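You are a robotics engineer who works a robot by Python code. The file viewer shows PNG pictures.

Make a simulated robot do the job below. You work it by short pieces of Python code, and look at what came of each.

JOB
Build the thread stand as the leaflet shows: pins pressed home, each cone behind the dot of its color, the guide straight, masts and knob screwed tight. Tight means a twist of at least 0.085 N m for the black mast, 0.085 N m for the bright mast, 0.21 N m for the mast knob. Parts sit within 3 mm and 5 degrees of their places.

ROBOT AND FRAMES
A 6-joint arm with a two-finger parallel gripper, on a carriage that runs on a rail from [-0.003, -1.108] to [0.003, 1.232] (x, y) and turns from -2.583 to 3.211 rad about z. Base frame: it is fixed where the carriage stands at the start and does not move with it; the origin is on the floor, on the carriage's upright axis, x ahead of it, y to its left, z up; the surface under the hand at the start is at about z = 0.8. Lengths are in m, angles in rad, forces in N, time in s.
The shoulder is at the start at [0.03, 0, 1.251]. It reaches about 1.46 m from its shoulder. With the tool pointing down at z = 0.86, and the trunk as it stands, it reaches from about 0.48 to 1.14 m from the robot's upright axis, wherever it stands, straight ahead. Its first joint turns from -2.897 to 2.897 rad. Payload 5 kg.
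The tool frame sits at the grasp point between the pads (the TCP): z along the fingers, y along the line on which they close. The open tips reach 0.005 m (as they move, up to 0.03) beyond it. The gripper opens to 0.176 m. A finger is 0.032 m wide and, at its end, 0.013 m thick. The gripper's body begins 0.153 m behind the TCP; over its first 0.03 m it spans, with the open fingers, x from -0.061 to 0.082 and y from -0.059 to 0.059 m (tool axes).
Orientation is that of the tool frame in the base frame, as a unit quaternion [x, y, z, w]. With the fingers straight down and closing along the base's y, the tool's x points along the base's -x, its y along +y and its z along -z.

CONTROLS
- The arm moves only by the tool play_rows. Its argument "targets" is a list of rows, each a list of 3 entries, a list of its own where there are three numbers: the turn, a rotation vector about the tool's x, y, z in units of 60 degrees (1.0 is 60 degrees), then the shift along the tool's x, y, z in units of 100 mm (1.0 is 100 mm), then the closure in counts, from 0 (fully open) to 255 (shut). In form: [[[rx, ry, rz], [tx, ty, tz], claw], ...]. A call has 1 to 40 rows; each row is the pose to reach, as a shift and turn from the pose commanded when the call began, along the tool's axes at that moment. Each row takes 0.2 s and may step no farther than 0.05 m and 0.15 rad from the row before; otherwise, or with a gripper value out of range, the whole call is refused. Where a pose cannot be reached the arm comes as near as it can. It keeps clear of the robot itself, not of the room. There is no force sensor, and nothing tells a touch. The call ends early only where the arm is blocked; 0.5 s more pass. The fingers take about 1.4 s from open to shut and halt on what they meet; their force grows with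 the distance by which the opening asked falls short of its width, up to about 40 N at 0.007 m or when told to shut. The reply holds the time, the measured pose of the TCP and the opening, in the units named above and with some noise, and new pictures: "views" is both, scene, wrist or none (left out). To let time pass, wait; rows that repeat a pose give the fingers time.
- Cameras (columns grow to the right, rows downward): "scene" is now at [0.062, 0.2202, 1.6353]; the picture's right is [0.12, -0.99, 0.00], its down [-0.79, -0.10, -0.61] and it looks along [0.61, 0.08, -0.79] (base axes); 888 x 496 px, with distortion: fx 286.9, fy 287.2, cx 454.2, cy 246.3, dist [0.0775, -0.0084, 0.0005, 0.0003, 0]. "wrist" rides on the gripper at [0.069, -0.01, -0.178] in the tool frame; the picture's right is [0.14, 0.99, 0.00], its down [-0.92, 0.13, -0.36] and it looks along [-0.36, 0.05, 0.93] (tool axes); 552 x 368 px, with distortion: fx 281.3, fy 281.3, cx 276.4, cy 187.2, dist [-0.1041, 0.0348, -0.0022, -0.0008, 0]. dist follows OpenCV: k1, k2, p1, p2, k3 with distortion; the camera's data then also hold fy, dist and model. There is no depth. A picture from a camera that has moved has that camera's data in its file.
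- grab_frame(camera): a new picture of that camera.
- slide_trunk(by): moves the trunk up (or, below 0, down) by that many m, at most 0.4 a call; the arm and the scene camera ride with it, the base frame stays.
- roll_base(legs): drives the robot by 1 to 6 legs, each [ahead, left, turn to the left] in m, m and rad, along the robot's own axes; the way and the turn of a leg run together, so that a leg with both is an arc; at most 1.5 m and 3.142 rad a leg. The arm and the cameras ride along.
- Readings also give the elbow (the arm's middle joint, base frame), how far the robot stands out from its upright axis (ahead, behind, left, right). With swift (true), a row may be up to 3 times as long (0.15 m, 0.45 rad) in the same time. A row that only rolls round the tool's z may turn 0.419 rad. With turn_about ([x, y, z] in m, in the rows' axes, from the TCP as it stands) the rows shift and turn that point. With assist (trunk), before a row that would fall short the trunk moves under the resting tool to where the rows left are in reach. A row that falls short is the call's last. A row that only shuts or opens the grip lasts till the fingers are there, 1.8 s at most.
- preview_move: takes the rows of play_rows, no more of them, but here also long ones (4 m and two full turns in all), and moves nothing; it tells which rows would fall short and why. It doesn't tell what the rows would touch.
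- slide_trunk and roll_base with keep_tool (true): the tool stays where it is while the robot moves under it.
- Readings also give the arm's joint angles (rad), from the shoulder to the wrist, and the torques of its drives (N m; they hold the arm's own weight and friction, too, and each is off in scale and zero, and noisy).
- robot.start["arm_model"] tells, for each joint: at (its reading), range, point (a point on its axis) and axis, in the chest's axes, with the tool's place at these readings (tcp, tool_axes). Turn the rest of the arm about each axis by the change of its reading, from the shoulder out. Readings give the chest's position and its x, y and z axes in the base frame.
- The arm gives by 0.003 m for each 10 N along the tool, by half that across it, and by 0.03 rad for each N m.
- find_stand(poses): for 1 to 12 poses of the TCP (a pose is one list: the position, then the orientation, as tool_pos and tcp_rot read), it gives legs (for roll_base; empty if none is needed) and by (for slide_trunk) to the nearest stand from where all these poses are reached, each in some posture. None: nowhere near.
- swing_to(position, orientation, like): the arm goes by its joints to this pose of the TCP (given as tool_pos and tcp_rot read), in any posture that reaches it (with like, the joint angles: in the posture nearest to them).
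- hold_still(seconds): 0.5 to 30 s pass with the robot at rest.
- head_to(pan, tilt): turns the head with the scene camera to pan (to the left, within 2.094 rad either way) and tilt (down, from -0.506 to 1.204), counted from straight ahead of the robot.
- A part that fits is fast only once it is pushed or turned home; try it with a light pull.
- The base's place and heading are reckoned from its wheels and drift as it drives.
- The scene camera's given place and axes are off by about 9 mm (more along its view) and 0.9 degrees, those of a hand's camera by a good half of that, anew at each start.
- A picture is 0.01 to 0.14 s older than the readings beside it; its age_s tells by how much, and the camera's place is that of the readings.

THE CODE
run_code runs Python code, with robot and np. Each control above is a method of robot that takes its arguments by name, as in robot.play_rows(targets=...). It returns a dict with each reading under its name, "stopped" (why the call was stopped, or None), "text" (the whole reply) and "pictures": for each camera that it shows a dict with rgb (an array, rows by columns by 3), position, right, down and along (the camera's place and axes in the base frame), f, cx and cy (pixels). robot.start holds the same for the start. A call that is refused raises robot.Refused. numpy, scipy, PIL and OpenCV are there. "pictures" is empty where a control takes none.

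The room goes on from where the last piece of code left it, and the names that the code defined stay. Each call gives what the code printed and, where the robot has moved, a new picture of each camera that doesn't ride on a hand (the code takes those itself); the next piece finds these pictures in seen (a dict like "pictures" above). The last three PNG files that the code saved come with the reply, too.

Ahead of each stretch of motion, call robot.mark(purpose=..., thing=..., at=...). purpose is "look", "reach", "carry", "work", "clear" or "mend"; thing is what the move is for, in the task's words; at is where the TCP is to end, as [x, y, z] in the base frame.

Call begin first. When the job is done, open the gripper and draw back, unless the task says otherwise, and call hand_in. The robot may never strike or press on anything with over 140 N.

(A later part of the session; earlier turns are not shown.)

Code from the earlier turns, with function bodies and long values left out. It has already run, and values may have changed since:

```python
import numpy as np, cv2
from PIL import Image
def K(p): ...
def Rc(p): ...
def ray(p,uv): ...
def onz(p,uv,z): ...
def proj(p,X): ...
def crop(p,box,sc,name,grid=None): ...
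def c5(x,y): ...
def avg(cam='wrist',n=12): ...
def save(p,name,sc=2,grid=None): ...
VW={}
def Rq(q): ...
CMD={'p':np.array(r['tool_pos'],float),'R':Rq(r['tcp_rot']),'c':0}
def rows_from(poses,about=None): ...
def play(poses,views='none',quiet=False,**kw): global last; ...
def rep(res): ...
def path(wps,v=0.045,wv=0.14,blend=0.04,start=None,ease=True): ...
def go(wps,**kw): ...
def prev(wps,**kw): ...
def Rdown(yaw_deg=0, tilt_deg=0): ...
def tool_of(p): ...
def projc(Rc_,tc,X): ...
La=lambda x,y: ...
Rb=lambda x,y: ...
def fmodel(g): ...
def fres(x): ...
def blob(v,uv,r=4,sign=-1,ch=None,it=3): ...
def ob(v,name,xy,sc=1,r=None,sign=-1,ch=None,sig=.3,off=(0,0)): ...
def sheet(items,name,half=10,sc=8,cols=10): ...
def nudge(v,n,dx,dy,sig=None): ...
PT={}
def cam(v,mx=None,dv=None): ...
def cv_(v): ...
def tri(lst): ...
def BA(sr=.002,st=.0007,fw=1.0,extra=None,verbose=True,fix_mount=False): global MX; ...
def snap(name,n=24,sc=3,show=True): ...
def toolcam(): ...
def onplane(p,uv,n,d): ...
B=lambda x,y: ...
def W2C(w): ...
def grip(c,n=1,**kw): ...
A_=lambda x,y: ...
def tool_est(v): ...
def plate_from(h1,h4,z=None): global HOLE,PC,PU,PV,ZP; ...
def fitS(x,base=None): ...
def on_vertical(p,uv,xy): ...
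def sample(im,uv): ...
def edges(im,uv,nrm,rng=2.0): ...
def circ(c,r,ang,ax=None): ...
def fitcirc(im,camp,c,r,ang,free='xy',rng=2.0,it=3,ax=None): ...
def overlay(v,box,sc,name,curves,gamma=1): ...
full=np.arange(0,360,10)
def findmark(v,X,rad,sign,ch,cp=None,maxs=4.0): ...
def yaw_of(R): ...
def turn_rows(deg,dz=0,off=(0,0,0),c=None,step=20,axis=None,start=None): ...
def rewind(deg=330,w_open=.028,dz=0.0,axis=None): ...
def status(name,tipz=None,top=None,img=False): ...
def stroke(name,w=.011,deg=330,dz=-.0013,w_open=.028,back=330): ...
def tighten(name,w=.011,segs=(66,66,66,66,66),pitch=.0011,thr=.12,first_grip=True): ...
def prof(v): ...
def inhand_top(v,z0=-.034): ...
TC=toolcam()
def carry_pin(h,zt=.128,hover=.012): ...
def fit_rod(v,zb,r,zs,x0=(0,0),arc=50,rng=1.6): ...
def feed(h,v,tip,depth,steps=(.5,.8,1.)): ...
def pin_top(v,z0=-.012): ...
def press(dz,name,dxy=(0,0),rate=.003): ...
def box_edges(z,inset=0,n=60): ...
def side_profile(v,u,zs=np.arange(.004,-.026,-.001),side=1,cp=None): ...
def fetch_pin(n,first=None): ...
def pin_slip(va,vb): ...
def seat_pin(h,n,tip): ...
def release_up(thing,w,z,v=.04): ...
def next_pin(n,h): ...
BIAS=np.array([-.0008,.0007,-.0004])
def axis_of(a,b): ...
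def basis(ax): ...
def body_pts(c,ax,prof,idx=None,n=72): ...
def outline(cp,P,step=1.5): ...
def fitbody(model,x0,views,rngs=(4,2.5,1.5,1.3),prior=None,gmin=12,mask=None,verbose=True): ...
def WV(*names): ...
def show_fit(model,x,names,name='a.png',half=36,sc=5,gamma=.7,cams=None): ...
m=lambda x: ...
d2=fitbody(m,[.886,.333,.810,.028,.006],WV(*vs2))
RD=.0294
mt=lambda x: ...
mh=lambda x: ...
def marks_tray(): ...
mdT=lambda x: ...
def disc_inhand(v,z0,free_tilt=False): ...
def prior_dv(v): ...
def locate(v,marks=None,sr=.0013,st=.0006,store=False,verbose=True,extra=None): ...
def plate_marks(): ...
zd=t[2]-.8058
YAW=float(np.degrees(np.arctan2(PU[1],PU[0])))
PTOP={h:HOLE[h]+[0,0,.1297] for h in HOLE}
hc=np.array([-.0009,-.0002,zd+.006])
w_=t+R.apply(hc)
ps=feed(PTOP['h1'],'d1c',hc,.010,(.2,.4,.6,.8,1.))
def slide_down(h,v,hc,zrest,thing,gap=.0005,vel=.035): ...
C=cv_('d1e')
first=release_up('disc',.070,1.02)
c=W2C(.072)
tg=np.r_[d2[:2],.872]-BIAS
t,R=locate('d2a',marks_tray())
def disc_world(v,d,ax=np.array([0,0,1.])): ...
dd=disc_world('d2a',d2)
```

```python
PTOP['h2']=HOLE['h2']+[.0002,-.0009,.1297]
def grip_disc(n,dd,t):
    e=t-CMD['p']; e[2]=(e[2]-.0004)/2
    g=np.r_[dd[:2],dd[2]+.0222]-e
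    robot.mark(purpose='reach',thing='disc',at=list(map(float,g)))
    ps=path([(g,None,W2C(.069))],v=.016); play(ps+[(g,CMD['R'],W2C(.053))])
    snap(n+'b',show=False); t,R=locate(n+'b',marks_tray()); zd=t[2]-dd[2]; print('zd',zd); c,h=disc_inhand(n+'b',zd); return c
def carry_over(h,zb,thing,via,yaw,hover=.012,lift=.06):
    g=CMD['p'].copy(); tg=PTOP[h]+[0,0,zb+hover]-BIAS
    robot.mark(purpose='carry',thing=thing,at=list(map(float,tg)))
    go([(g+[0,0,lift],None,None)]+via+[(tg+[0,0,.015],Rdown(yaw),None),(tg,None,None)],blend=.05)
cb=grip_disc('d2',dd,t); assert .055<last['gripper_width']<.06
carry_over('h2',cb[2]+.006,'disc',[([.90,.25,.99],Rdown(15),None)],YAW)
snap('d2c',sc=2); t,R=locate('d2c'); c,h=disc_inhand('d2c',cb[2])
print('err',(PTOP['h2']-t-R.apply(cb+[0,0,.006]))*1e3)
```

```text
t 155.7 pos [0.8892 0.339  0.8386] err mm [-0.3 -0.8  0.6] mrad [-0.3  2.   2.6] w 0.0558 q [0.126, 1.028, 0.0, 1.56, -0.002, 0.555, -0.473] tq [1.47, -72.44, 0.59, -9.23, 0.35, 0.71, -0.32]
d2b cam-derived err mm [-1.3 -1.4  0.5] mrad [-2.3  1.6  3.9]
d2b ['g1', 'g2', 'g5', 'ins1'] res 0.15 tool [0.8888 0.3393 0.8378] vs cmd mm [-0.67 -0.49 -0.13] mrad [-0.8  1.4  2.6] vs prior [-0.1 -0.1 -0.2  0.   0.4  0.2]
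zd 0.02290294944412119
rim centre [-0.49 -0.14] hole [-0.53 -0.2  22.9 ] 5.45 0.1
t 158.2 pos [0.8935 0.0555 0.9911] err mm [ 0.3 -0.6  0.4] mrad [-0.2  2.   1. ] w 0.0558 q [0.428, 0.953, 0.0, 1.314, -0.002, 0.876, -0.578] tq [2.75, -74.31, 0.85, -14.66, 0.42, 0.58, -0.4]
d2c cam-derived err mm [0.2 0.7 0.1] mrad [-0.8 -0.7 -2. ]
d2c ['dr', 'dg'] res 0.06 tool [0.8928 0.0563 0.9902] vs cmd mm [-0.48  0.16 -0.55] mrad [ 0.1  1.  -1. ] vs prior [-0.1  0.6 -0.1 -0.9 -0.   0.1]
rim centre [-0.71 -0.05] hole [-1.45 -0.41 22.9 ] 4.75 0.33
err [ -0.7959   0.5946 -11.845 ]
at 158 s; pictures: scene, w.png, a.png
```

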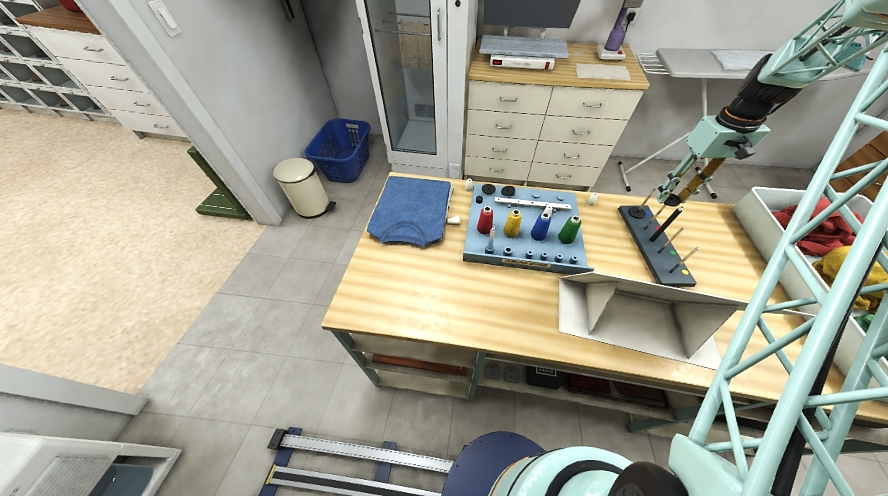

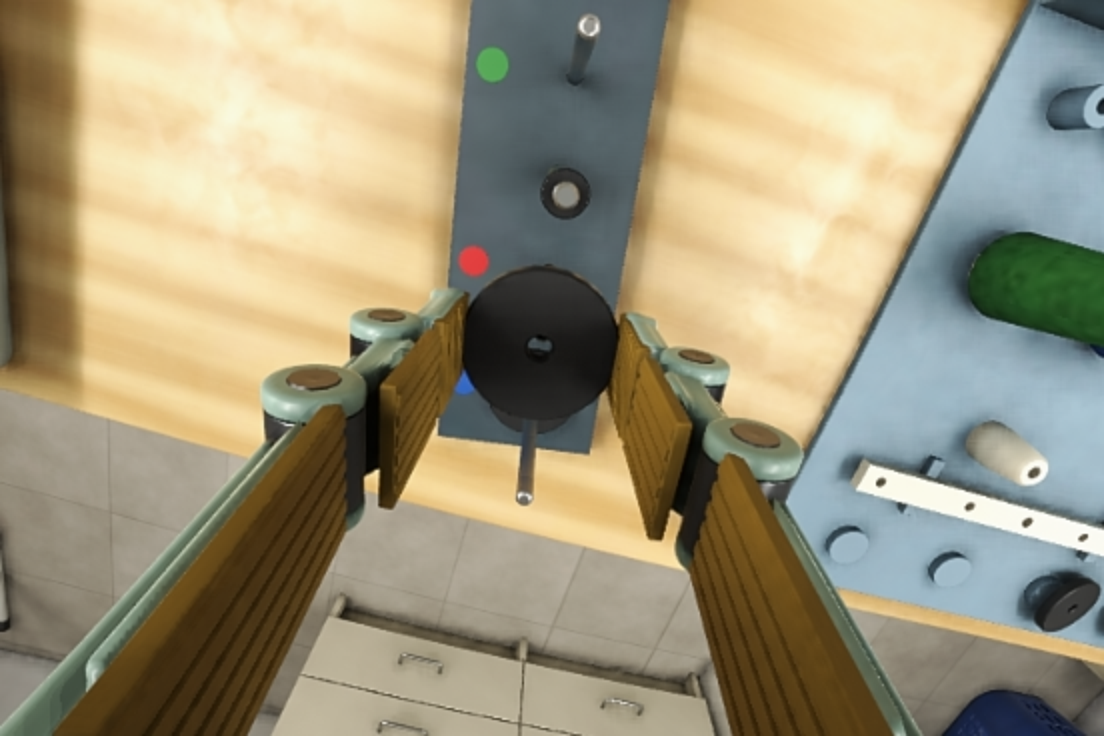

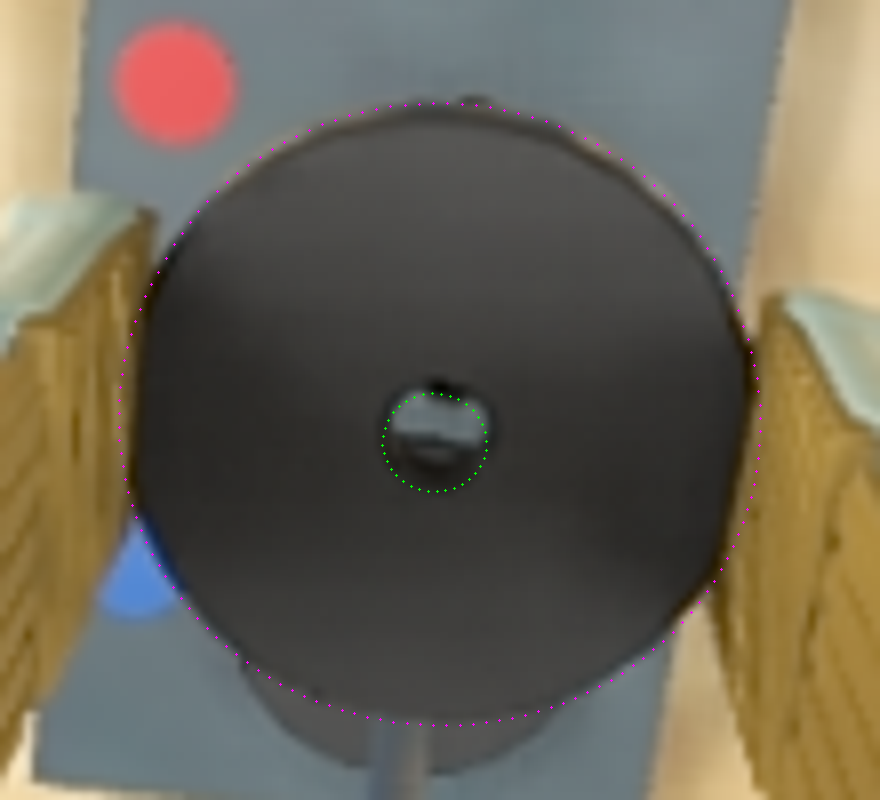

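```python
C=cv_('d2c'); u=blob('d2c',(588/2-.5,26/2-.5),8,1); P_=onz(C,u,PTOP['h3'][2]); print(u,(P_-HOLE['h3'])*1e3,(onz(C,(524/2-.5,497/2-.5),PTOP['h1'][2])-HOLE['h1'])*1e3,(onz(C,blob('d2c',(565/2-.5,194/2-.5),8,1),.9842)-PC)*1e3)
def thread(h,n,hc,thing,depth=.010,box=(215,120,325,220)):
    ps=feed(PTOP[h],n+'c',hc,depth,(.2,.4,.6,.8,1.))
    robot.mark(purpose='carry',thing=thing,at=list(map(float,ps[-1][0])))
    play(ps); snap(n+'d',n=12,show=False); t,R=locate(n+'d'); e=PTOP[h]-t-R.apply(hc); print('on pin',e*1e3)
    overlay(n+'d',box,6,'a.png',[proj(cv_(n+'d'),circ(PTOP[h],.004,full))],.7)
    return e
hc=cb+[0,0,.006]; e=thread('h2','d2',hc,'disc')
if e[2]>.008:
    slide_down('h2','d2d',hc,ZP,'disc',gap=0); snap('d2e',n=12,show=False); t,R=locate('d2e'); print((HOLE['h2']-t-R.apply(hc))*1e3); save(VW['d2e'],'b.png',2)
```

```text
[294.0782  13.0095] [  0.99     0.6684 129.7   ] [ -3.0607   0.1012 129.7   ] [  0.0664  -0.3612 164.4558]
t 159.6 pos [0.8916 0.0563 0.97  ] err mm [-0.8 -0.4  1.1] mrad [-0.2  2.  -1. ] w 0.0558 q [0.426, 0.972, 0.0, 1.321, -0.002, 0.848, -0.576] tq [1.27, -78.42, 0.4, -16.54, 0.1, 0.51, -0.34]
d2d cam-derived err mm [-1.  -0.9 -0.4] mrad [ 0.7  1.6 -1.6]
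d2d ['dr', 'dg'] res 0.03 tool [0.8917 0.0568 0.9682] vs cmd mm [-0.71  0.07 -0.73] mrad [ 1.3  1.4 -1.7] vs prior [ 0.4 -0.1 -0.   0.1  0.5 -0.2]
on pin [ 0.2405  0.0586 10.177 ]
t 161.0 pos [0.8936 0.057  0.8511] err mm [ 1.1 -0.7  1.7] mrad [-0.2  2.  -1. ] w 0.0558 q [0.426, 1.1, 0.0, 1.318, -0.002, 0.724, -0.576] tq [0.92, -76.39, 1.43, -13.34, 0.22, 0.28, -0.35]
d2e cam-derived err mm [-1.3 -0.4  1.2] mrad [0.7 0.6 0. ]
d2e [] res 0 tool [0.8925 0.0573 0.8499] vs cmd mm [ 0.05 -0.37  0.54] mrad [ 1.   0.9 -0.9] vs prior [0. 0. 0. 0. 0. 0.]
[-0.7759  0.446  -1.2738]
at 161 s; pictures: scene, a.png, b.png
```

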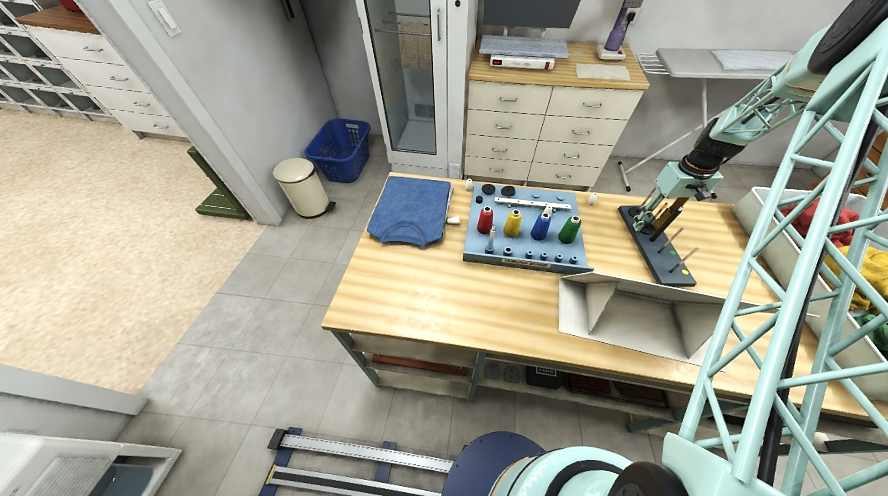

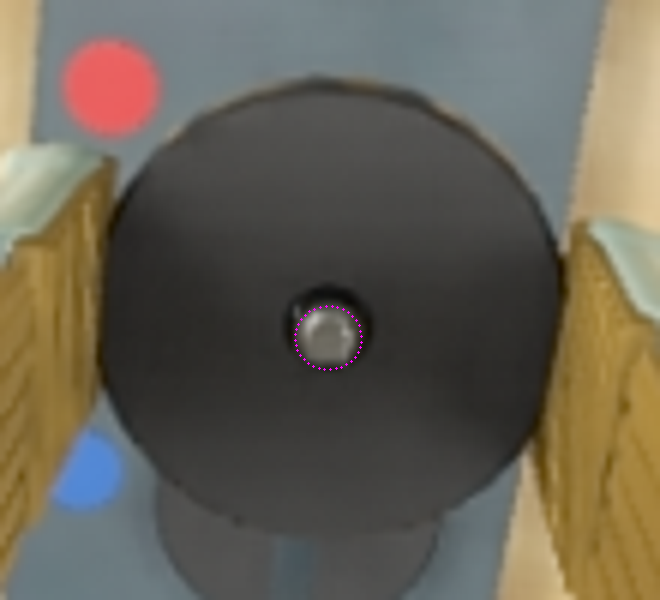

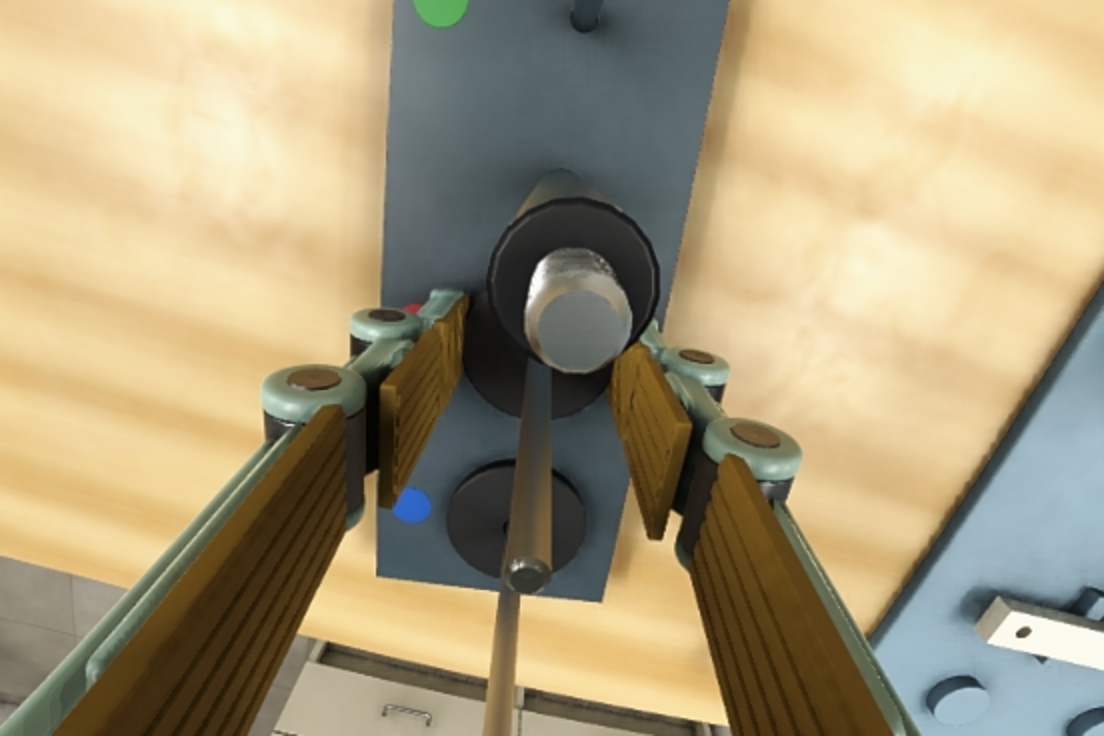

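```python
for v in('d1e','d2e'): pass
tiles=[]
for v,h in[('d1e','h1'),('d1e','h2'),('d2e','h2'),('d2c','h1'),('d2c','h3'),('d1c','h2'),('p4i','h1'),('p2c','h1')]:
    C=cv_(v); u=proj(C,PTOP[h]).round().astype(int); hf=22 if v[-1]=='e' else 11
    y0=max(0,u[1]-hf)
    overlay(v,(u[0]-hf,y0,u[0]+hf,y0+2*hf),396/(2*hf),'/tmp/t.png',[proj(C,circ(PTOP[h],.0025,full)),proj(C,circ(PTOP[h]-[0,0,.002],.004,full))],.7); tiles.append(np.array(Image.open('/tmp/t.png')))
Image.fromarray(np.vstack([np.hstack(tiles[:4]),np.hstack(tiles[4:])])).save('a.png')
def edges_signed(im,uv,nrm,rng,sgn): pass
d3=fitbody(mt,[1.040,.560,.822,.01,.025],WV('roll','tray','bk0','d2c'),rngs=(1.5,1.2,1.2,1.2,1.2)); a=show_fit(mt,d3,['roll','tray','bk0','d2c'],None,sc=4)
d4=fitbody(mt,[1.032,.644,.8215,0,0],WV('roll','tray','bk0'),rngs=(1.5,1.2,1.2,1.2,1.2)); b=show_fit(mt,d4,['roll','tray','bk0','p4a'],None,sc=4)
Image.fromarray(np.vstack([a,b])).save('b.png')
```

```text
fit [1.0343 0.5643 0.8248 0.0137 0.0321] med res 0.34 n 283
fit [ 1.0326  0.6449  0.8225 -0.0012 -0.0005] med res 0.14 n 224
at 161 s; pictures: a.png, t.png, b.png
```

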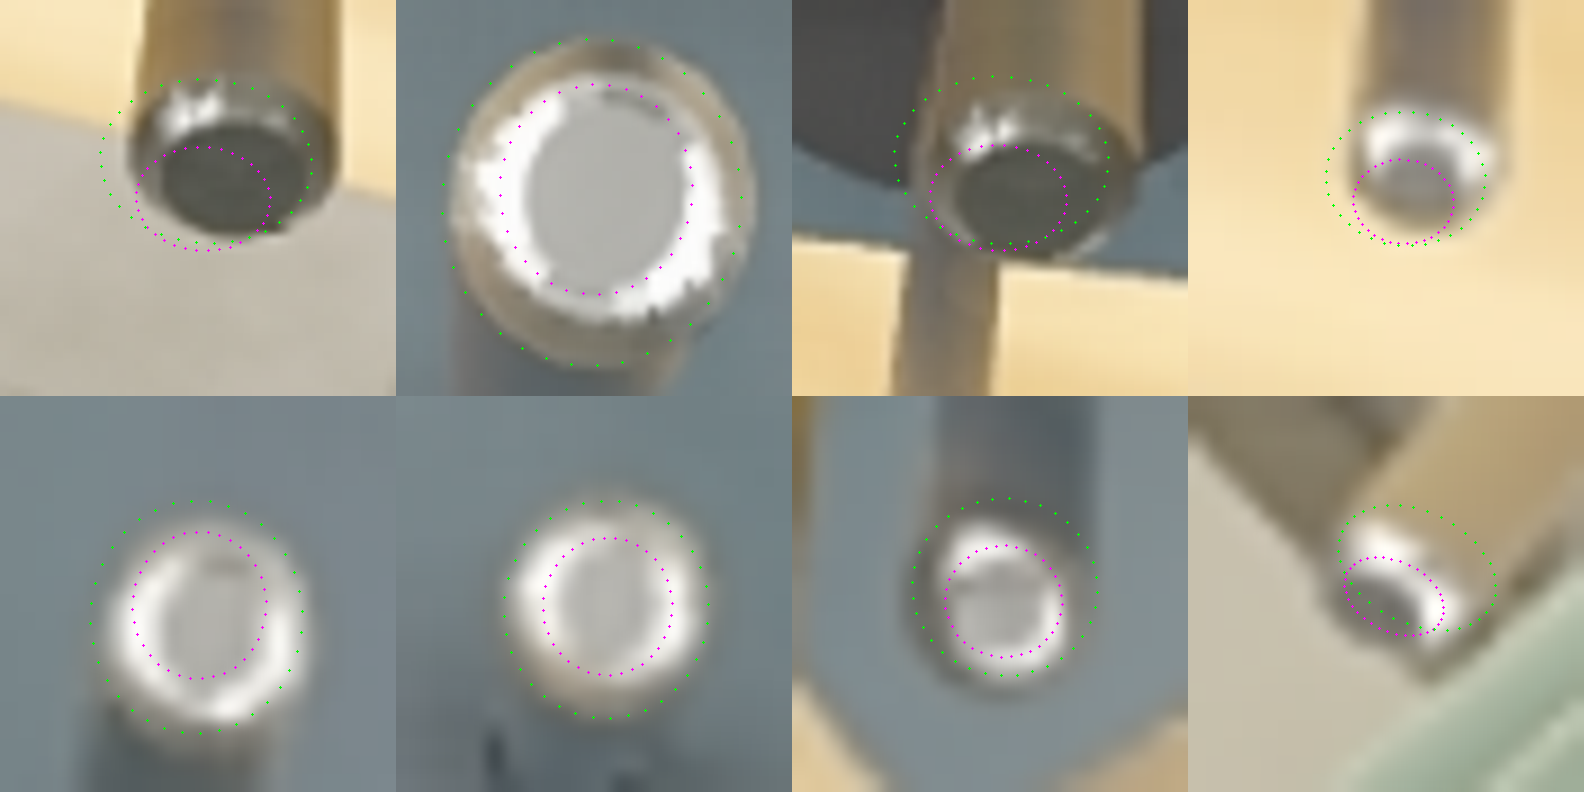

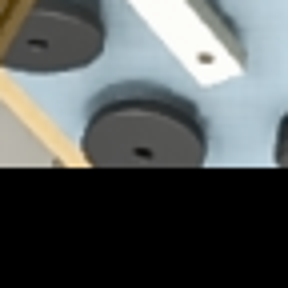

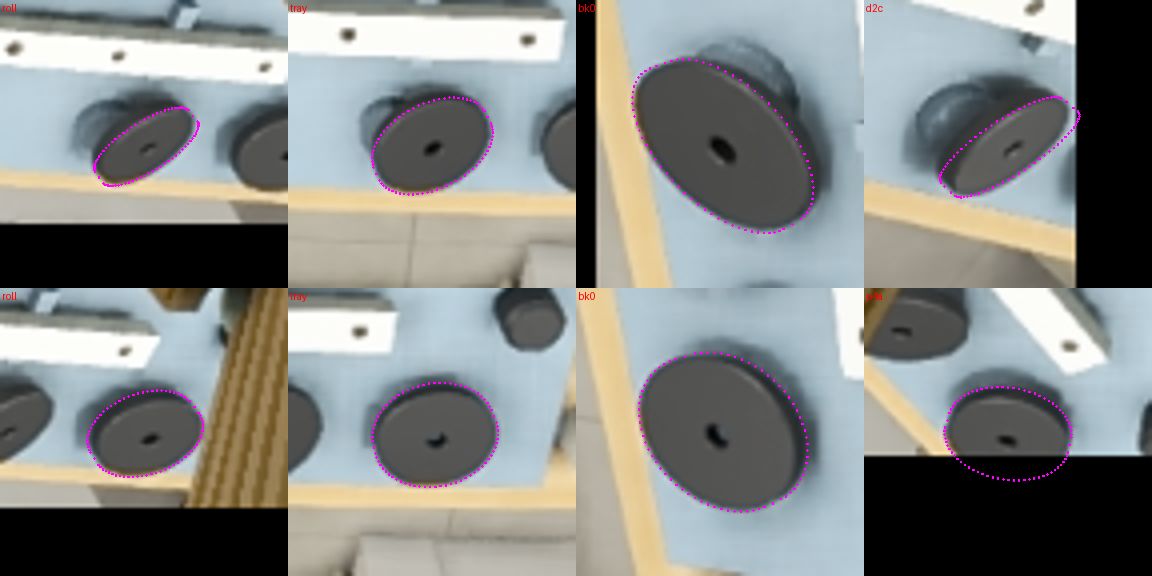

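```python
PTOP['h3']=HOLE['h3']+[.0008,.0005,.1297]
first=release_up('disc',.070,1.03); c=W2C(.072)
tg=np.r_[d4[:2],.885]-BIAS
robot.mark(purpose='reach',thing='disc',at=list(map(float,tg)))
wps=first+[([1.02,.60,.98],Rdown(88),c),(np.r_[tg[:2],.93],Rdown(90),c),(tg,None,c)]
prev(wps); go(wps,blend=.05)
snap('d4a'); t,R=locate('d4a',marks_tray()); dd=disc_world('d4a',d4)
```

```text
20 every row is in reach
t 166.3 pos [1.0315 0.644  0.8867] err mm [-1.9 -0.2  1.3] mrad [-2.8  2.8  1.4] w 0.0715 q [-0.194, 1.173, 0.0, 1.033, -0.002, 0.939, -1.374] tq [0.27, -81.88, 1.02, -15.13, 0.01, 0.58, -0.25]
d4a cam-derived err mm [-0.6  0.3  1. ] mrad [ 0.  -0.3  1.9]
d4a ['g4', 'g5'] res 0.24 tool [1.0325 0.644  0.8855] vs cmd mm [-0.85 -0.15  0.08] mrad [-0.7  0.8  1.8] vs prior [ 0.1 -0.1  0.6  0.2 -0.4 -0.2]
fit [1.0324 0.6451] med res 0.2 n 81
at 166 s; pictures: scene, w.png
```

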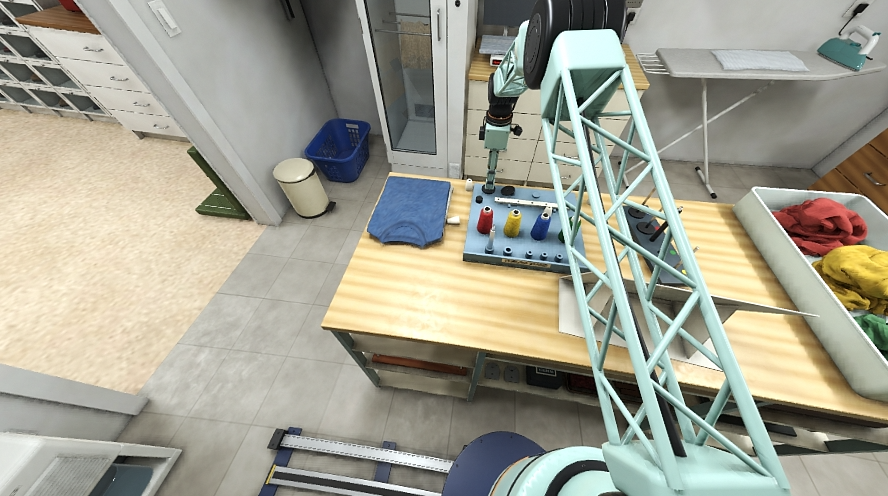

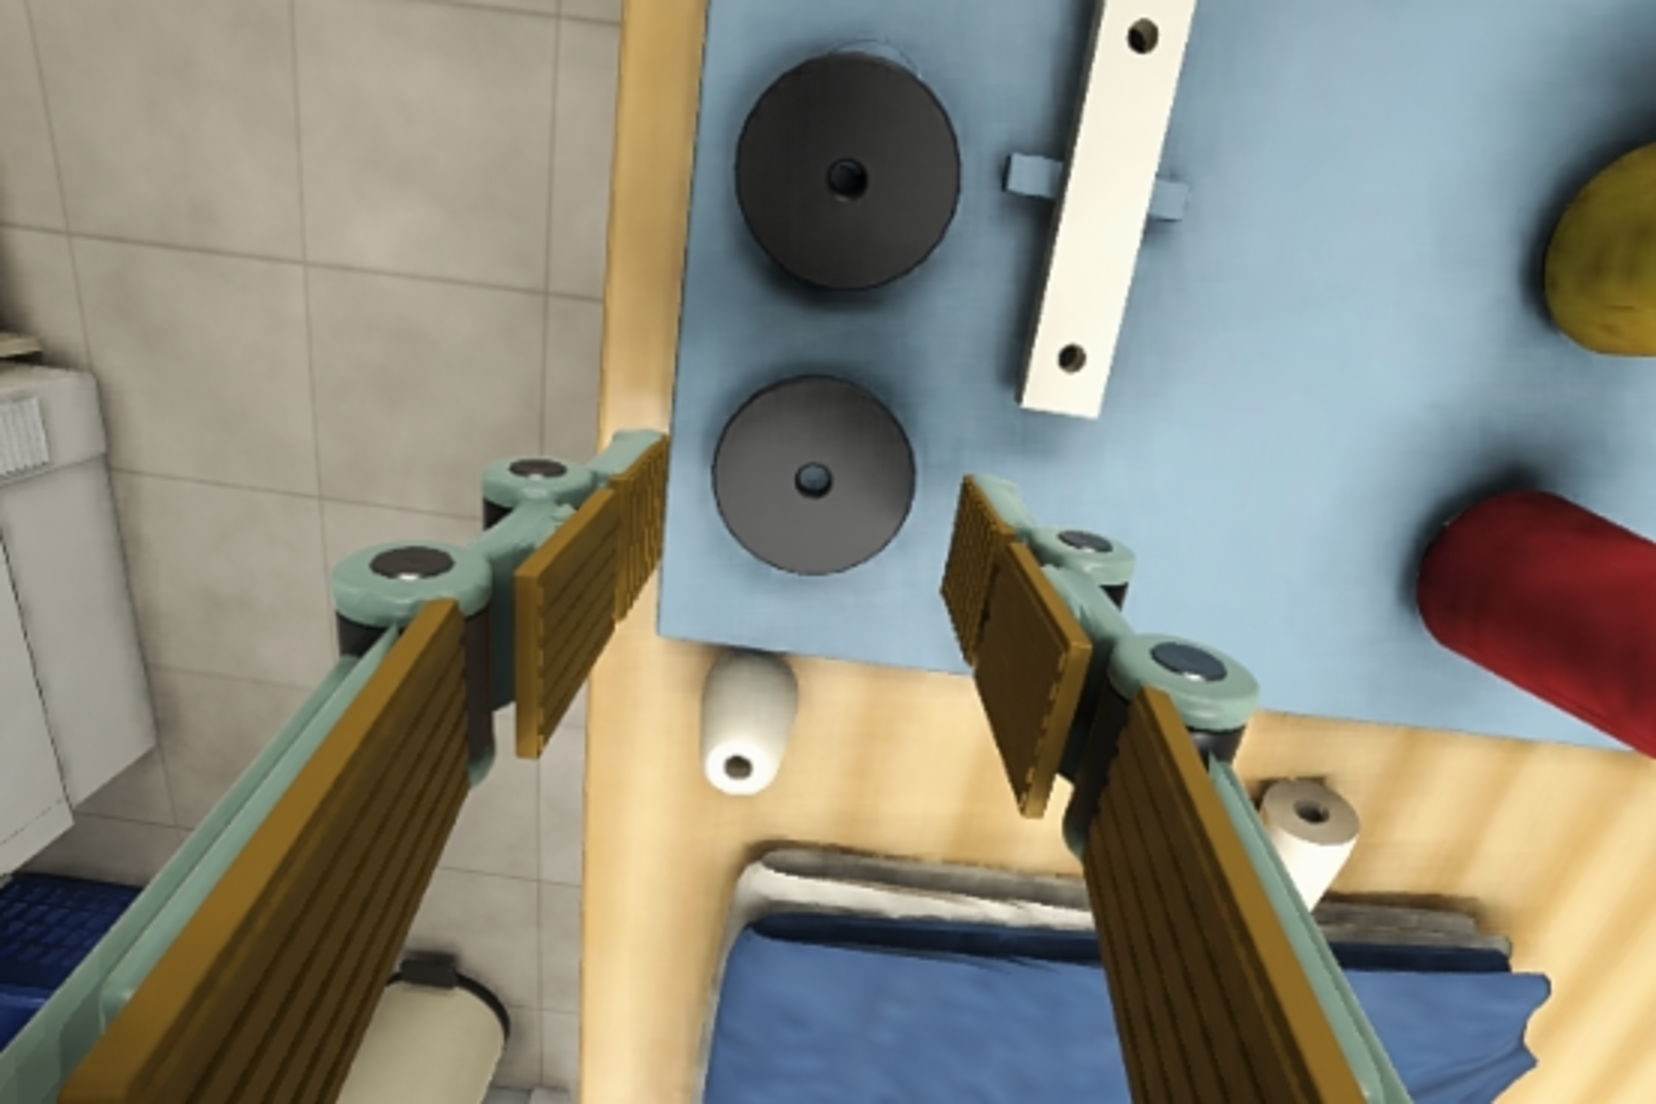

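```python
d4=fitbody(mt,d4,WV('roll','tray','bk0','d4a'),rngs=(1.3,1.2,1.2))
d3=fitbody(mt,[1.0325,.5645,.822,.007,.024],WV('roll','tray','bk0','d2c','d4a'),rngs=(2,1.5,1.2,1.2,1.2)); show_fit(mt,d3,['roll','tray','bk0','d2c','d4a'],'b.png',sc=3.5,half=44)
dd=disc_world('d4a',d4[:3])
cb=grip_disc('d4',dd-[0,0,.0005],t); cb[2]-=.0005; assert .055<last['gripper_width']<.06
carry_over('h3',cb[2]+.006,'disc',[([.98,.55,.99],Rdown(80),None),([.79,.17,1.01],Rdown(15),None)],YAW)
snap('d4c',sc=2); t,R=locate('d4c'); c,h=disc_inhand('d4c',cb[2])
print('err',(PTOP['h3']-t-R.apply(cb+[0,0,.006]))*1e3)
```

```text
fit [ 1.0324  0.6449  0.8227 -0.001  -0.0009] med res 0.16 n 306
fit [1.0344 0.5637 0.8217 0.002  0.025 ] med res 0.18 n 416
fit [1.0324 0.645 ] med res 0.18 n 82
t 168.5 pos [1.0329 0.6451 0.8447] err mm [-0.4 -0.1  0.1] mrad [-0.  -0.   1.4] w 0.0589 q [-0.195, 1.216, 0.0, 1.025, 0.0, 0.901, -1.374] tq [1.44, -84.01, 0.28, -15.39, 0.16, 0.39, -0.22]
d4b cam-derived err mm [ 0.2  0.5 -1.8] mrad [-0.5 -0.3  0.5]
d4b ['g5'] res 0.08 tool [1.0328 0.6454 0.843 ] vs cmd mm [-0.45  0.23 -1.62] mrad [ 0.4 -0.4  0.5] vs prior [-0.   0.1 -0.  -0.5 -0.2  0.1]
zd 0.020740403899757287
rim centre [ 0.56 -0.07] hole [ 0.03 -0.12 20.74] 5.16 0.32
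t 172.7 pos [0.7848 0.0404 0.9882] err mm [-0.4 -0.1  0.1] mrad [-4.  -0.3  1. ] w 0.0589 q [0.494, 0.841, 0.0, 1.595, -0.005, 0.702, -0.642] tq [2.76, -69.58, 0.63, -13.14, 0.29, 0.49, -0.45]
d4c cam-derived err mm [-0.8  0.1 -0.2] mrad [-5.6 -1.7  2.2]
d4c ['db', 'dr', 'dg', 'dy'] res 0.12 tool [0.7851 0.0417 0.9879] vs cmd mm [-0.02  1.13 -0.23] mrad [-3.5 -2.4  1.5] vs prior [ 0.6 -1.1  0.3  0.4  1.   0.7]
rim centre [-0.17 -0.22] hole [-0.29 -0.48 20.24] 4.8 0.31
err [ -0.3058  -0.1897 -12.1734]
at 173 s; pictures: scene, b.png, w.png, a.png
```

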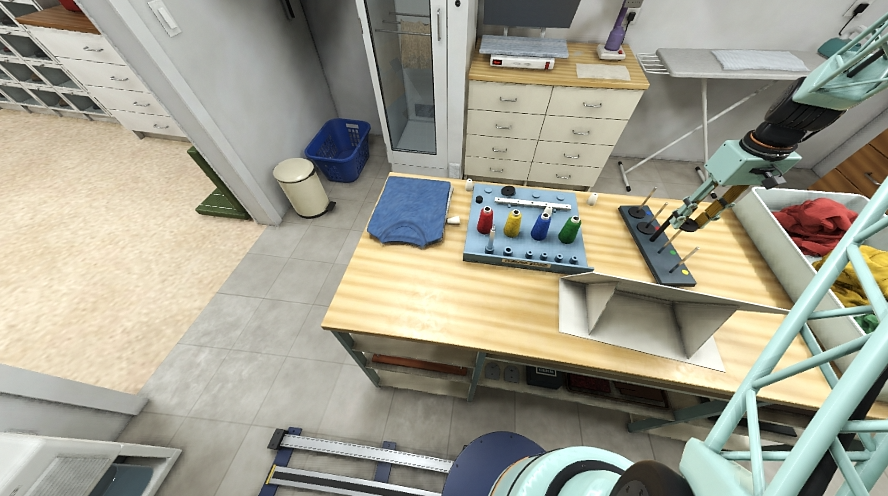

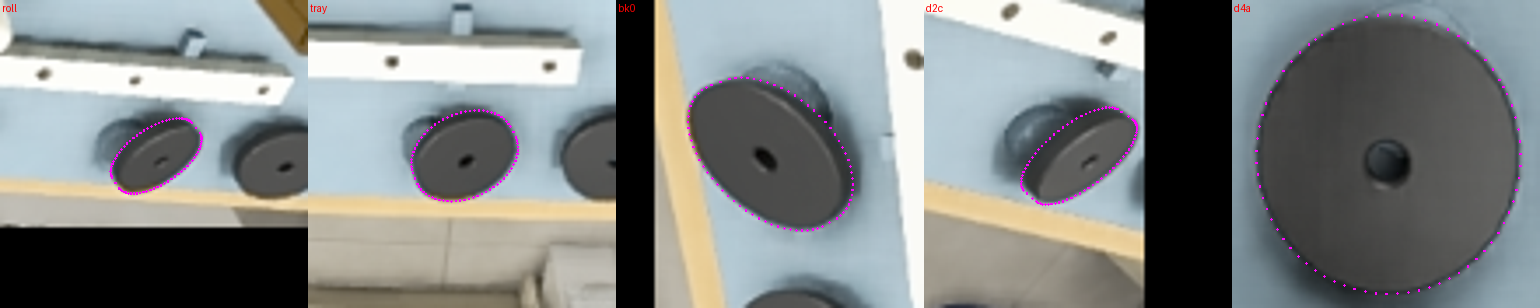

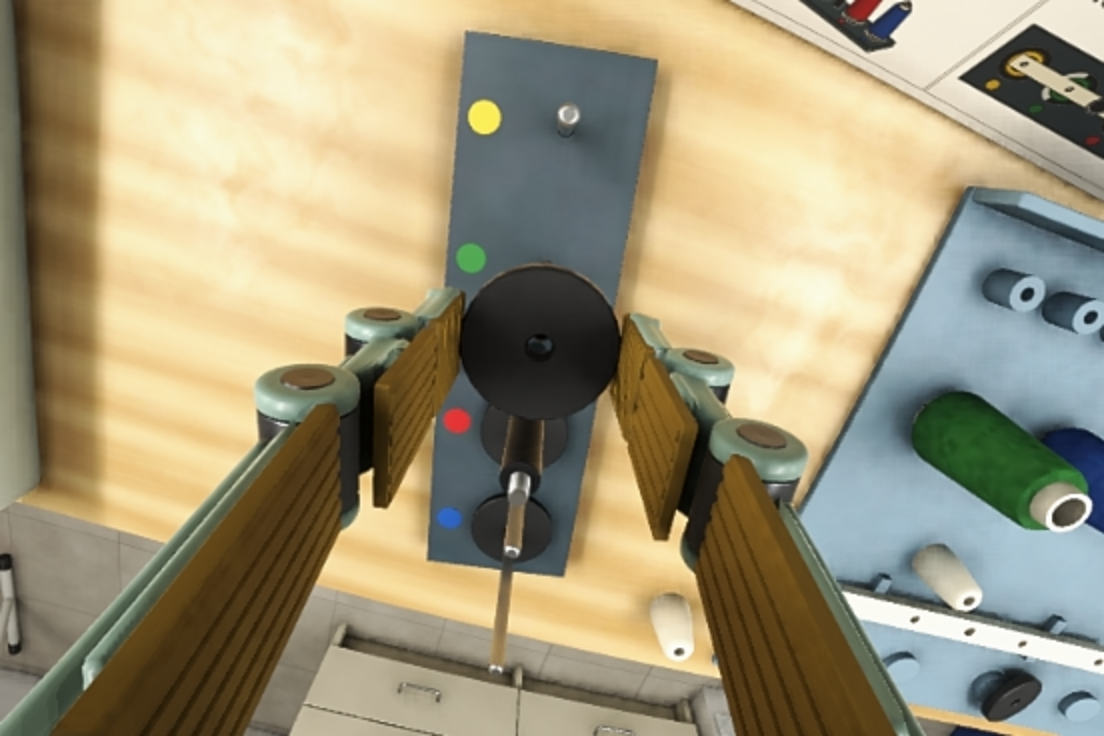

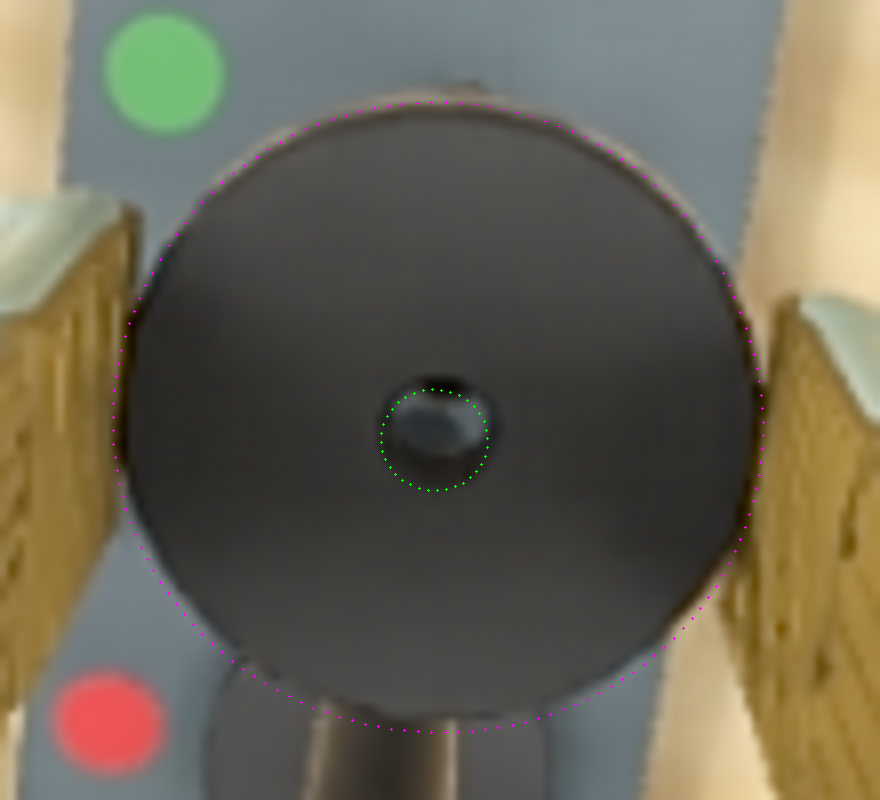

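```python
C=cv_('d4c'); u=blob('d4c',(568/2-.5,116/2-.5),8,1); P_=onz(C,u,PTOP['h4'][2]); print(u,(P_-HOLE['h4'])*1e3); PTOP['h4']=P_
hc=cb+[0,0,.006]; e=thread('h3','d4',hc,'disc')
if e[2]>.008:
    slide_down('h3','d4d',hc,ZP,'disc',gap=.0022); snap('d4e',n=12,show=False); t,R=locate('d4e'); print((HOLE['h3']-t-R.apply(hc))*1e3); save(VW['d4e'],'b.png',2)
```

```text
[283.7955  57.0138] [  1.5834  -0.3405 129.7   ]
t 174.1 pos [0.785  0.0395 0.9661] err mm [ 0.1 -0.8  0.2] mrad [-4.  -0.3  3. ] w 0.0589 q [0.496, 0.867, 0.0, 1.595, -0.002, 0.677, -0.648] tq [1.33, -71.88, 0.75, -13.13, 0.1, 0.4, -0.25]
d4d cam-derived err mm [ 0.3 -0.9 -0.2] mrad [-1.  -2.8 -0.1]
d4d ['db', 'dr', 'dg', 'dy'] res 0.03 tool [0.785  0.04   0.9652] vs cmd mm [ 0.1  -0.37 -0.7 ] mrad [-1.6 -1.9  1. ] vs prior [ 0.2 -0.  -0.1 -0.3  0.3  0.2]
on pin [-0.1091  1.4518 10.478 ]
t 175.5 pos [0.7835 0.0406 0.8499] err mm [-0.4 -0.7  1. ] mrad [-2.  -0.2  1. ] w 0.0589 q [0.496, 1.004, 0.0, 1.593, 0.002, 0.543, -0.651] tq [0.98, -68.16, -0.08, -8.13, -0.23, 0.04, -0.01]
d4e cam-derived err mm [ 0.6 -0.4  1.5] mrad [ 0.9 -3.  -0.2]
d4e ['db', 'dr', 'dy'] res 0.07 tool [0.7833 0.0409 0.8498] vs cmd mm [-0.65 -0.39  0.93] mrad [ 0.1 -2.3  0.3] vs prior [-0.  -0.4  0.3 -0.9 -0.   0.6]
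[ 0.7491 -0.0235 -3.8289]
at 176 s; pictures: scene, a.png, b.png
```

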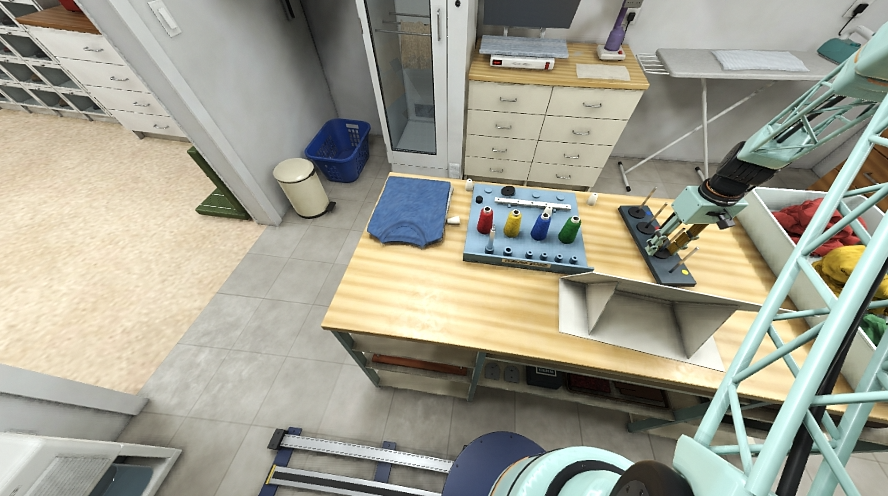

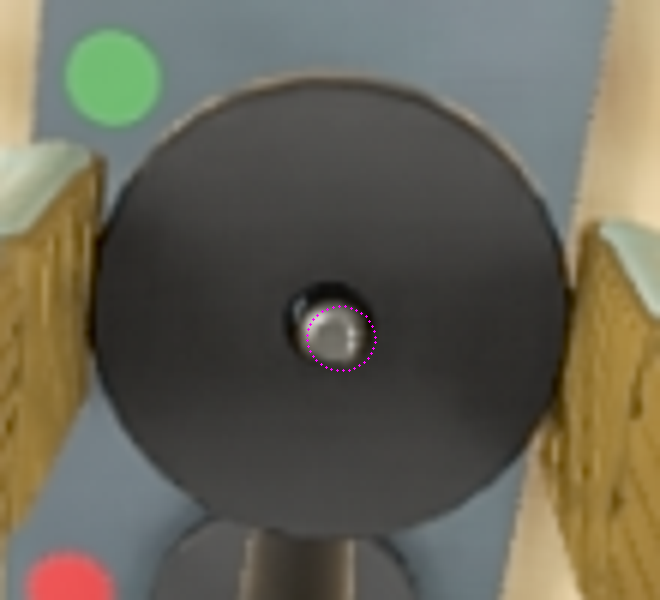

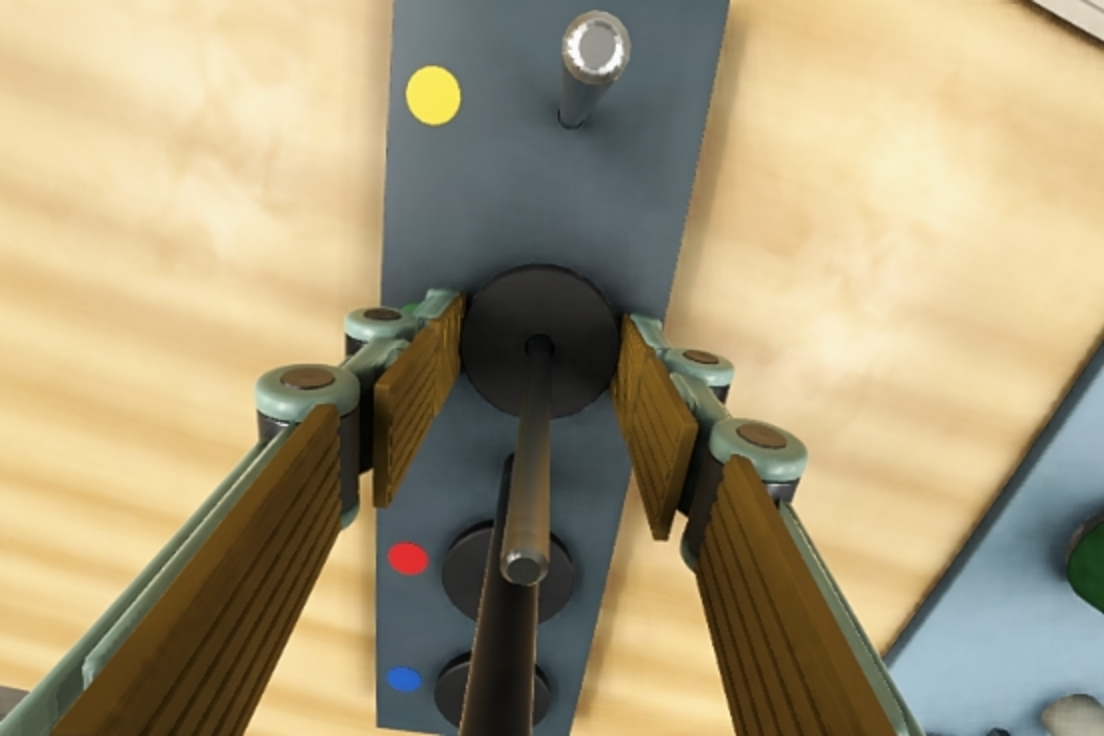

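```python
C=cv_('d4e'); P_=onz(C,(596/2-.5,46/2-.5),PTOP['h4'][2]); print((P_-HOLE['h4'])*1e3); PTOP['h4']=(PTOP['h4']+P_)/2
C=cv_('d4a')
for a in[(1011,152),(1005,190),(1189,184),(1184,222)]: print(onz(C,np.array(a)/3-.5,.8155))
for a in[(1021,404),(1098,417)]: print('guide end',onz(C,np.array(a)/3-.5,.8255))
T=cv_('d2a')
print('support top',tri([('d2a',np.array((857,684))/3-.5),('d1a',np.array((534,852))/3-.5)]),tri([('d2a',np.array((833,673))/3-.5),('d1a',np.array((534,830))/3-.5)]))
crop(VW['d4a'],(235,5,410,145),8,'a.png',10)
crop(VW['d2a'],(190,200,380,310),7,'b.png',10)
print(d3, PT['post1'])
```

```text
[  1.3322  -0.1612 129.7   ]
[0.9925 0.5501 0.8155]
[0.9923 0.5597 0.8155]
[0.9429 0.5501 0.8155]
[0.9417 0.5598 0.8155]
guide end [0.9785 0.6143 0.8255]
guide end [0.9561 0.6146 0.8255]
support top [0.9415 0.3796 0.8131] [0.9421 0.3715 0.8117]
[1.0344 0.5637 0.8217 0.002  0.025 ] [1.032  0.3447 0.815 ]
at 176 s; pictures: a.png, b.png
```

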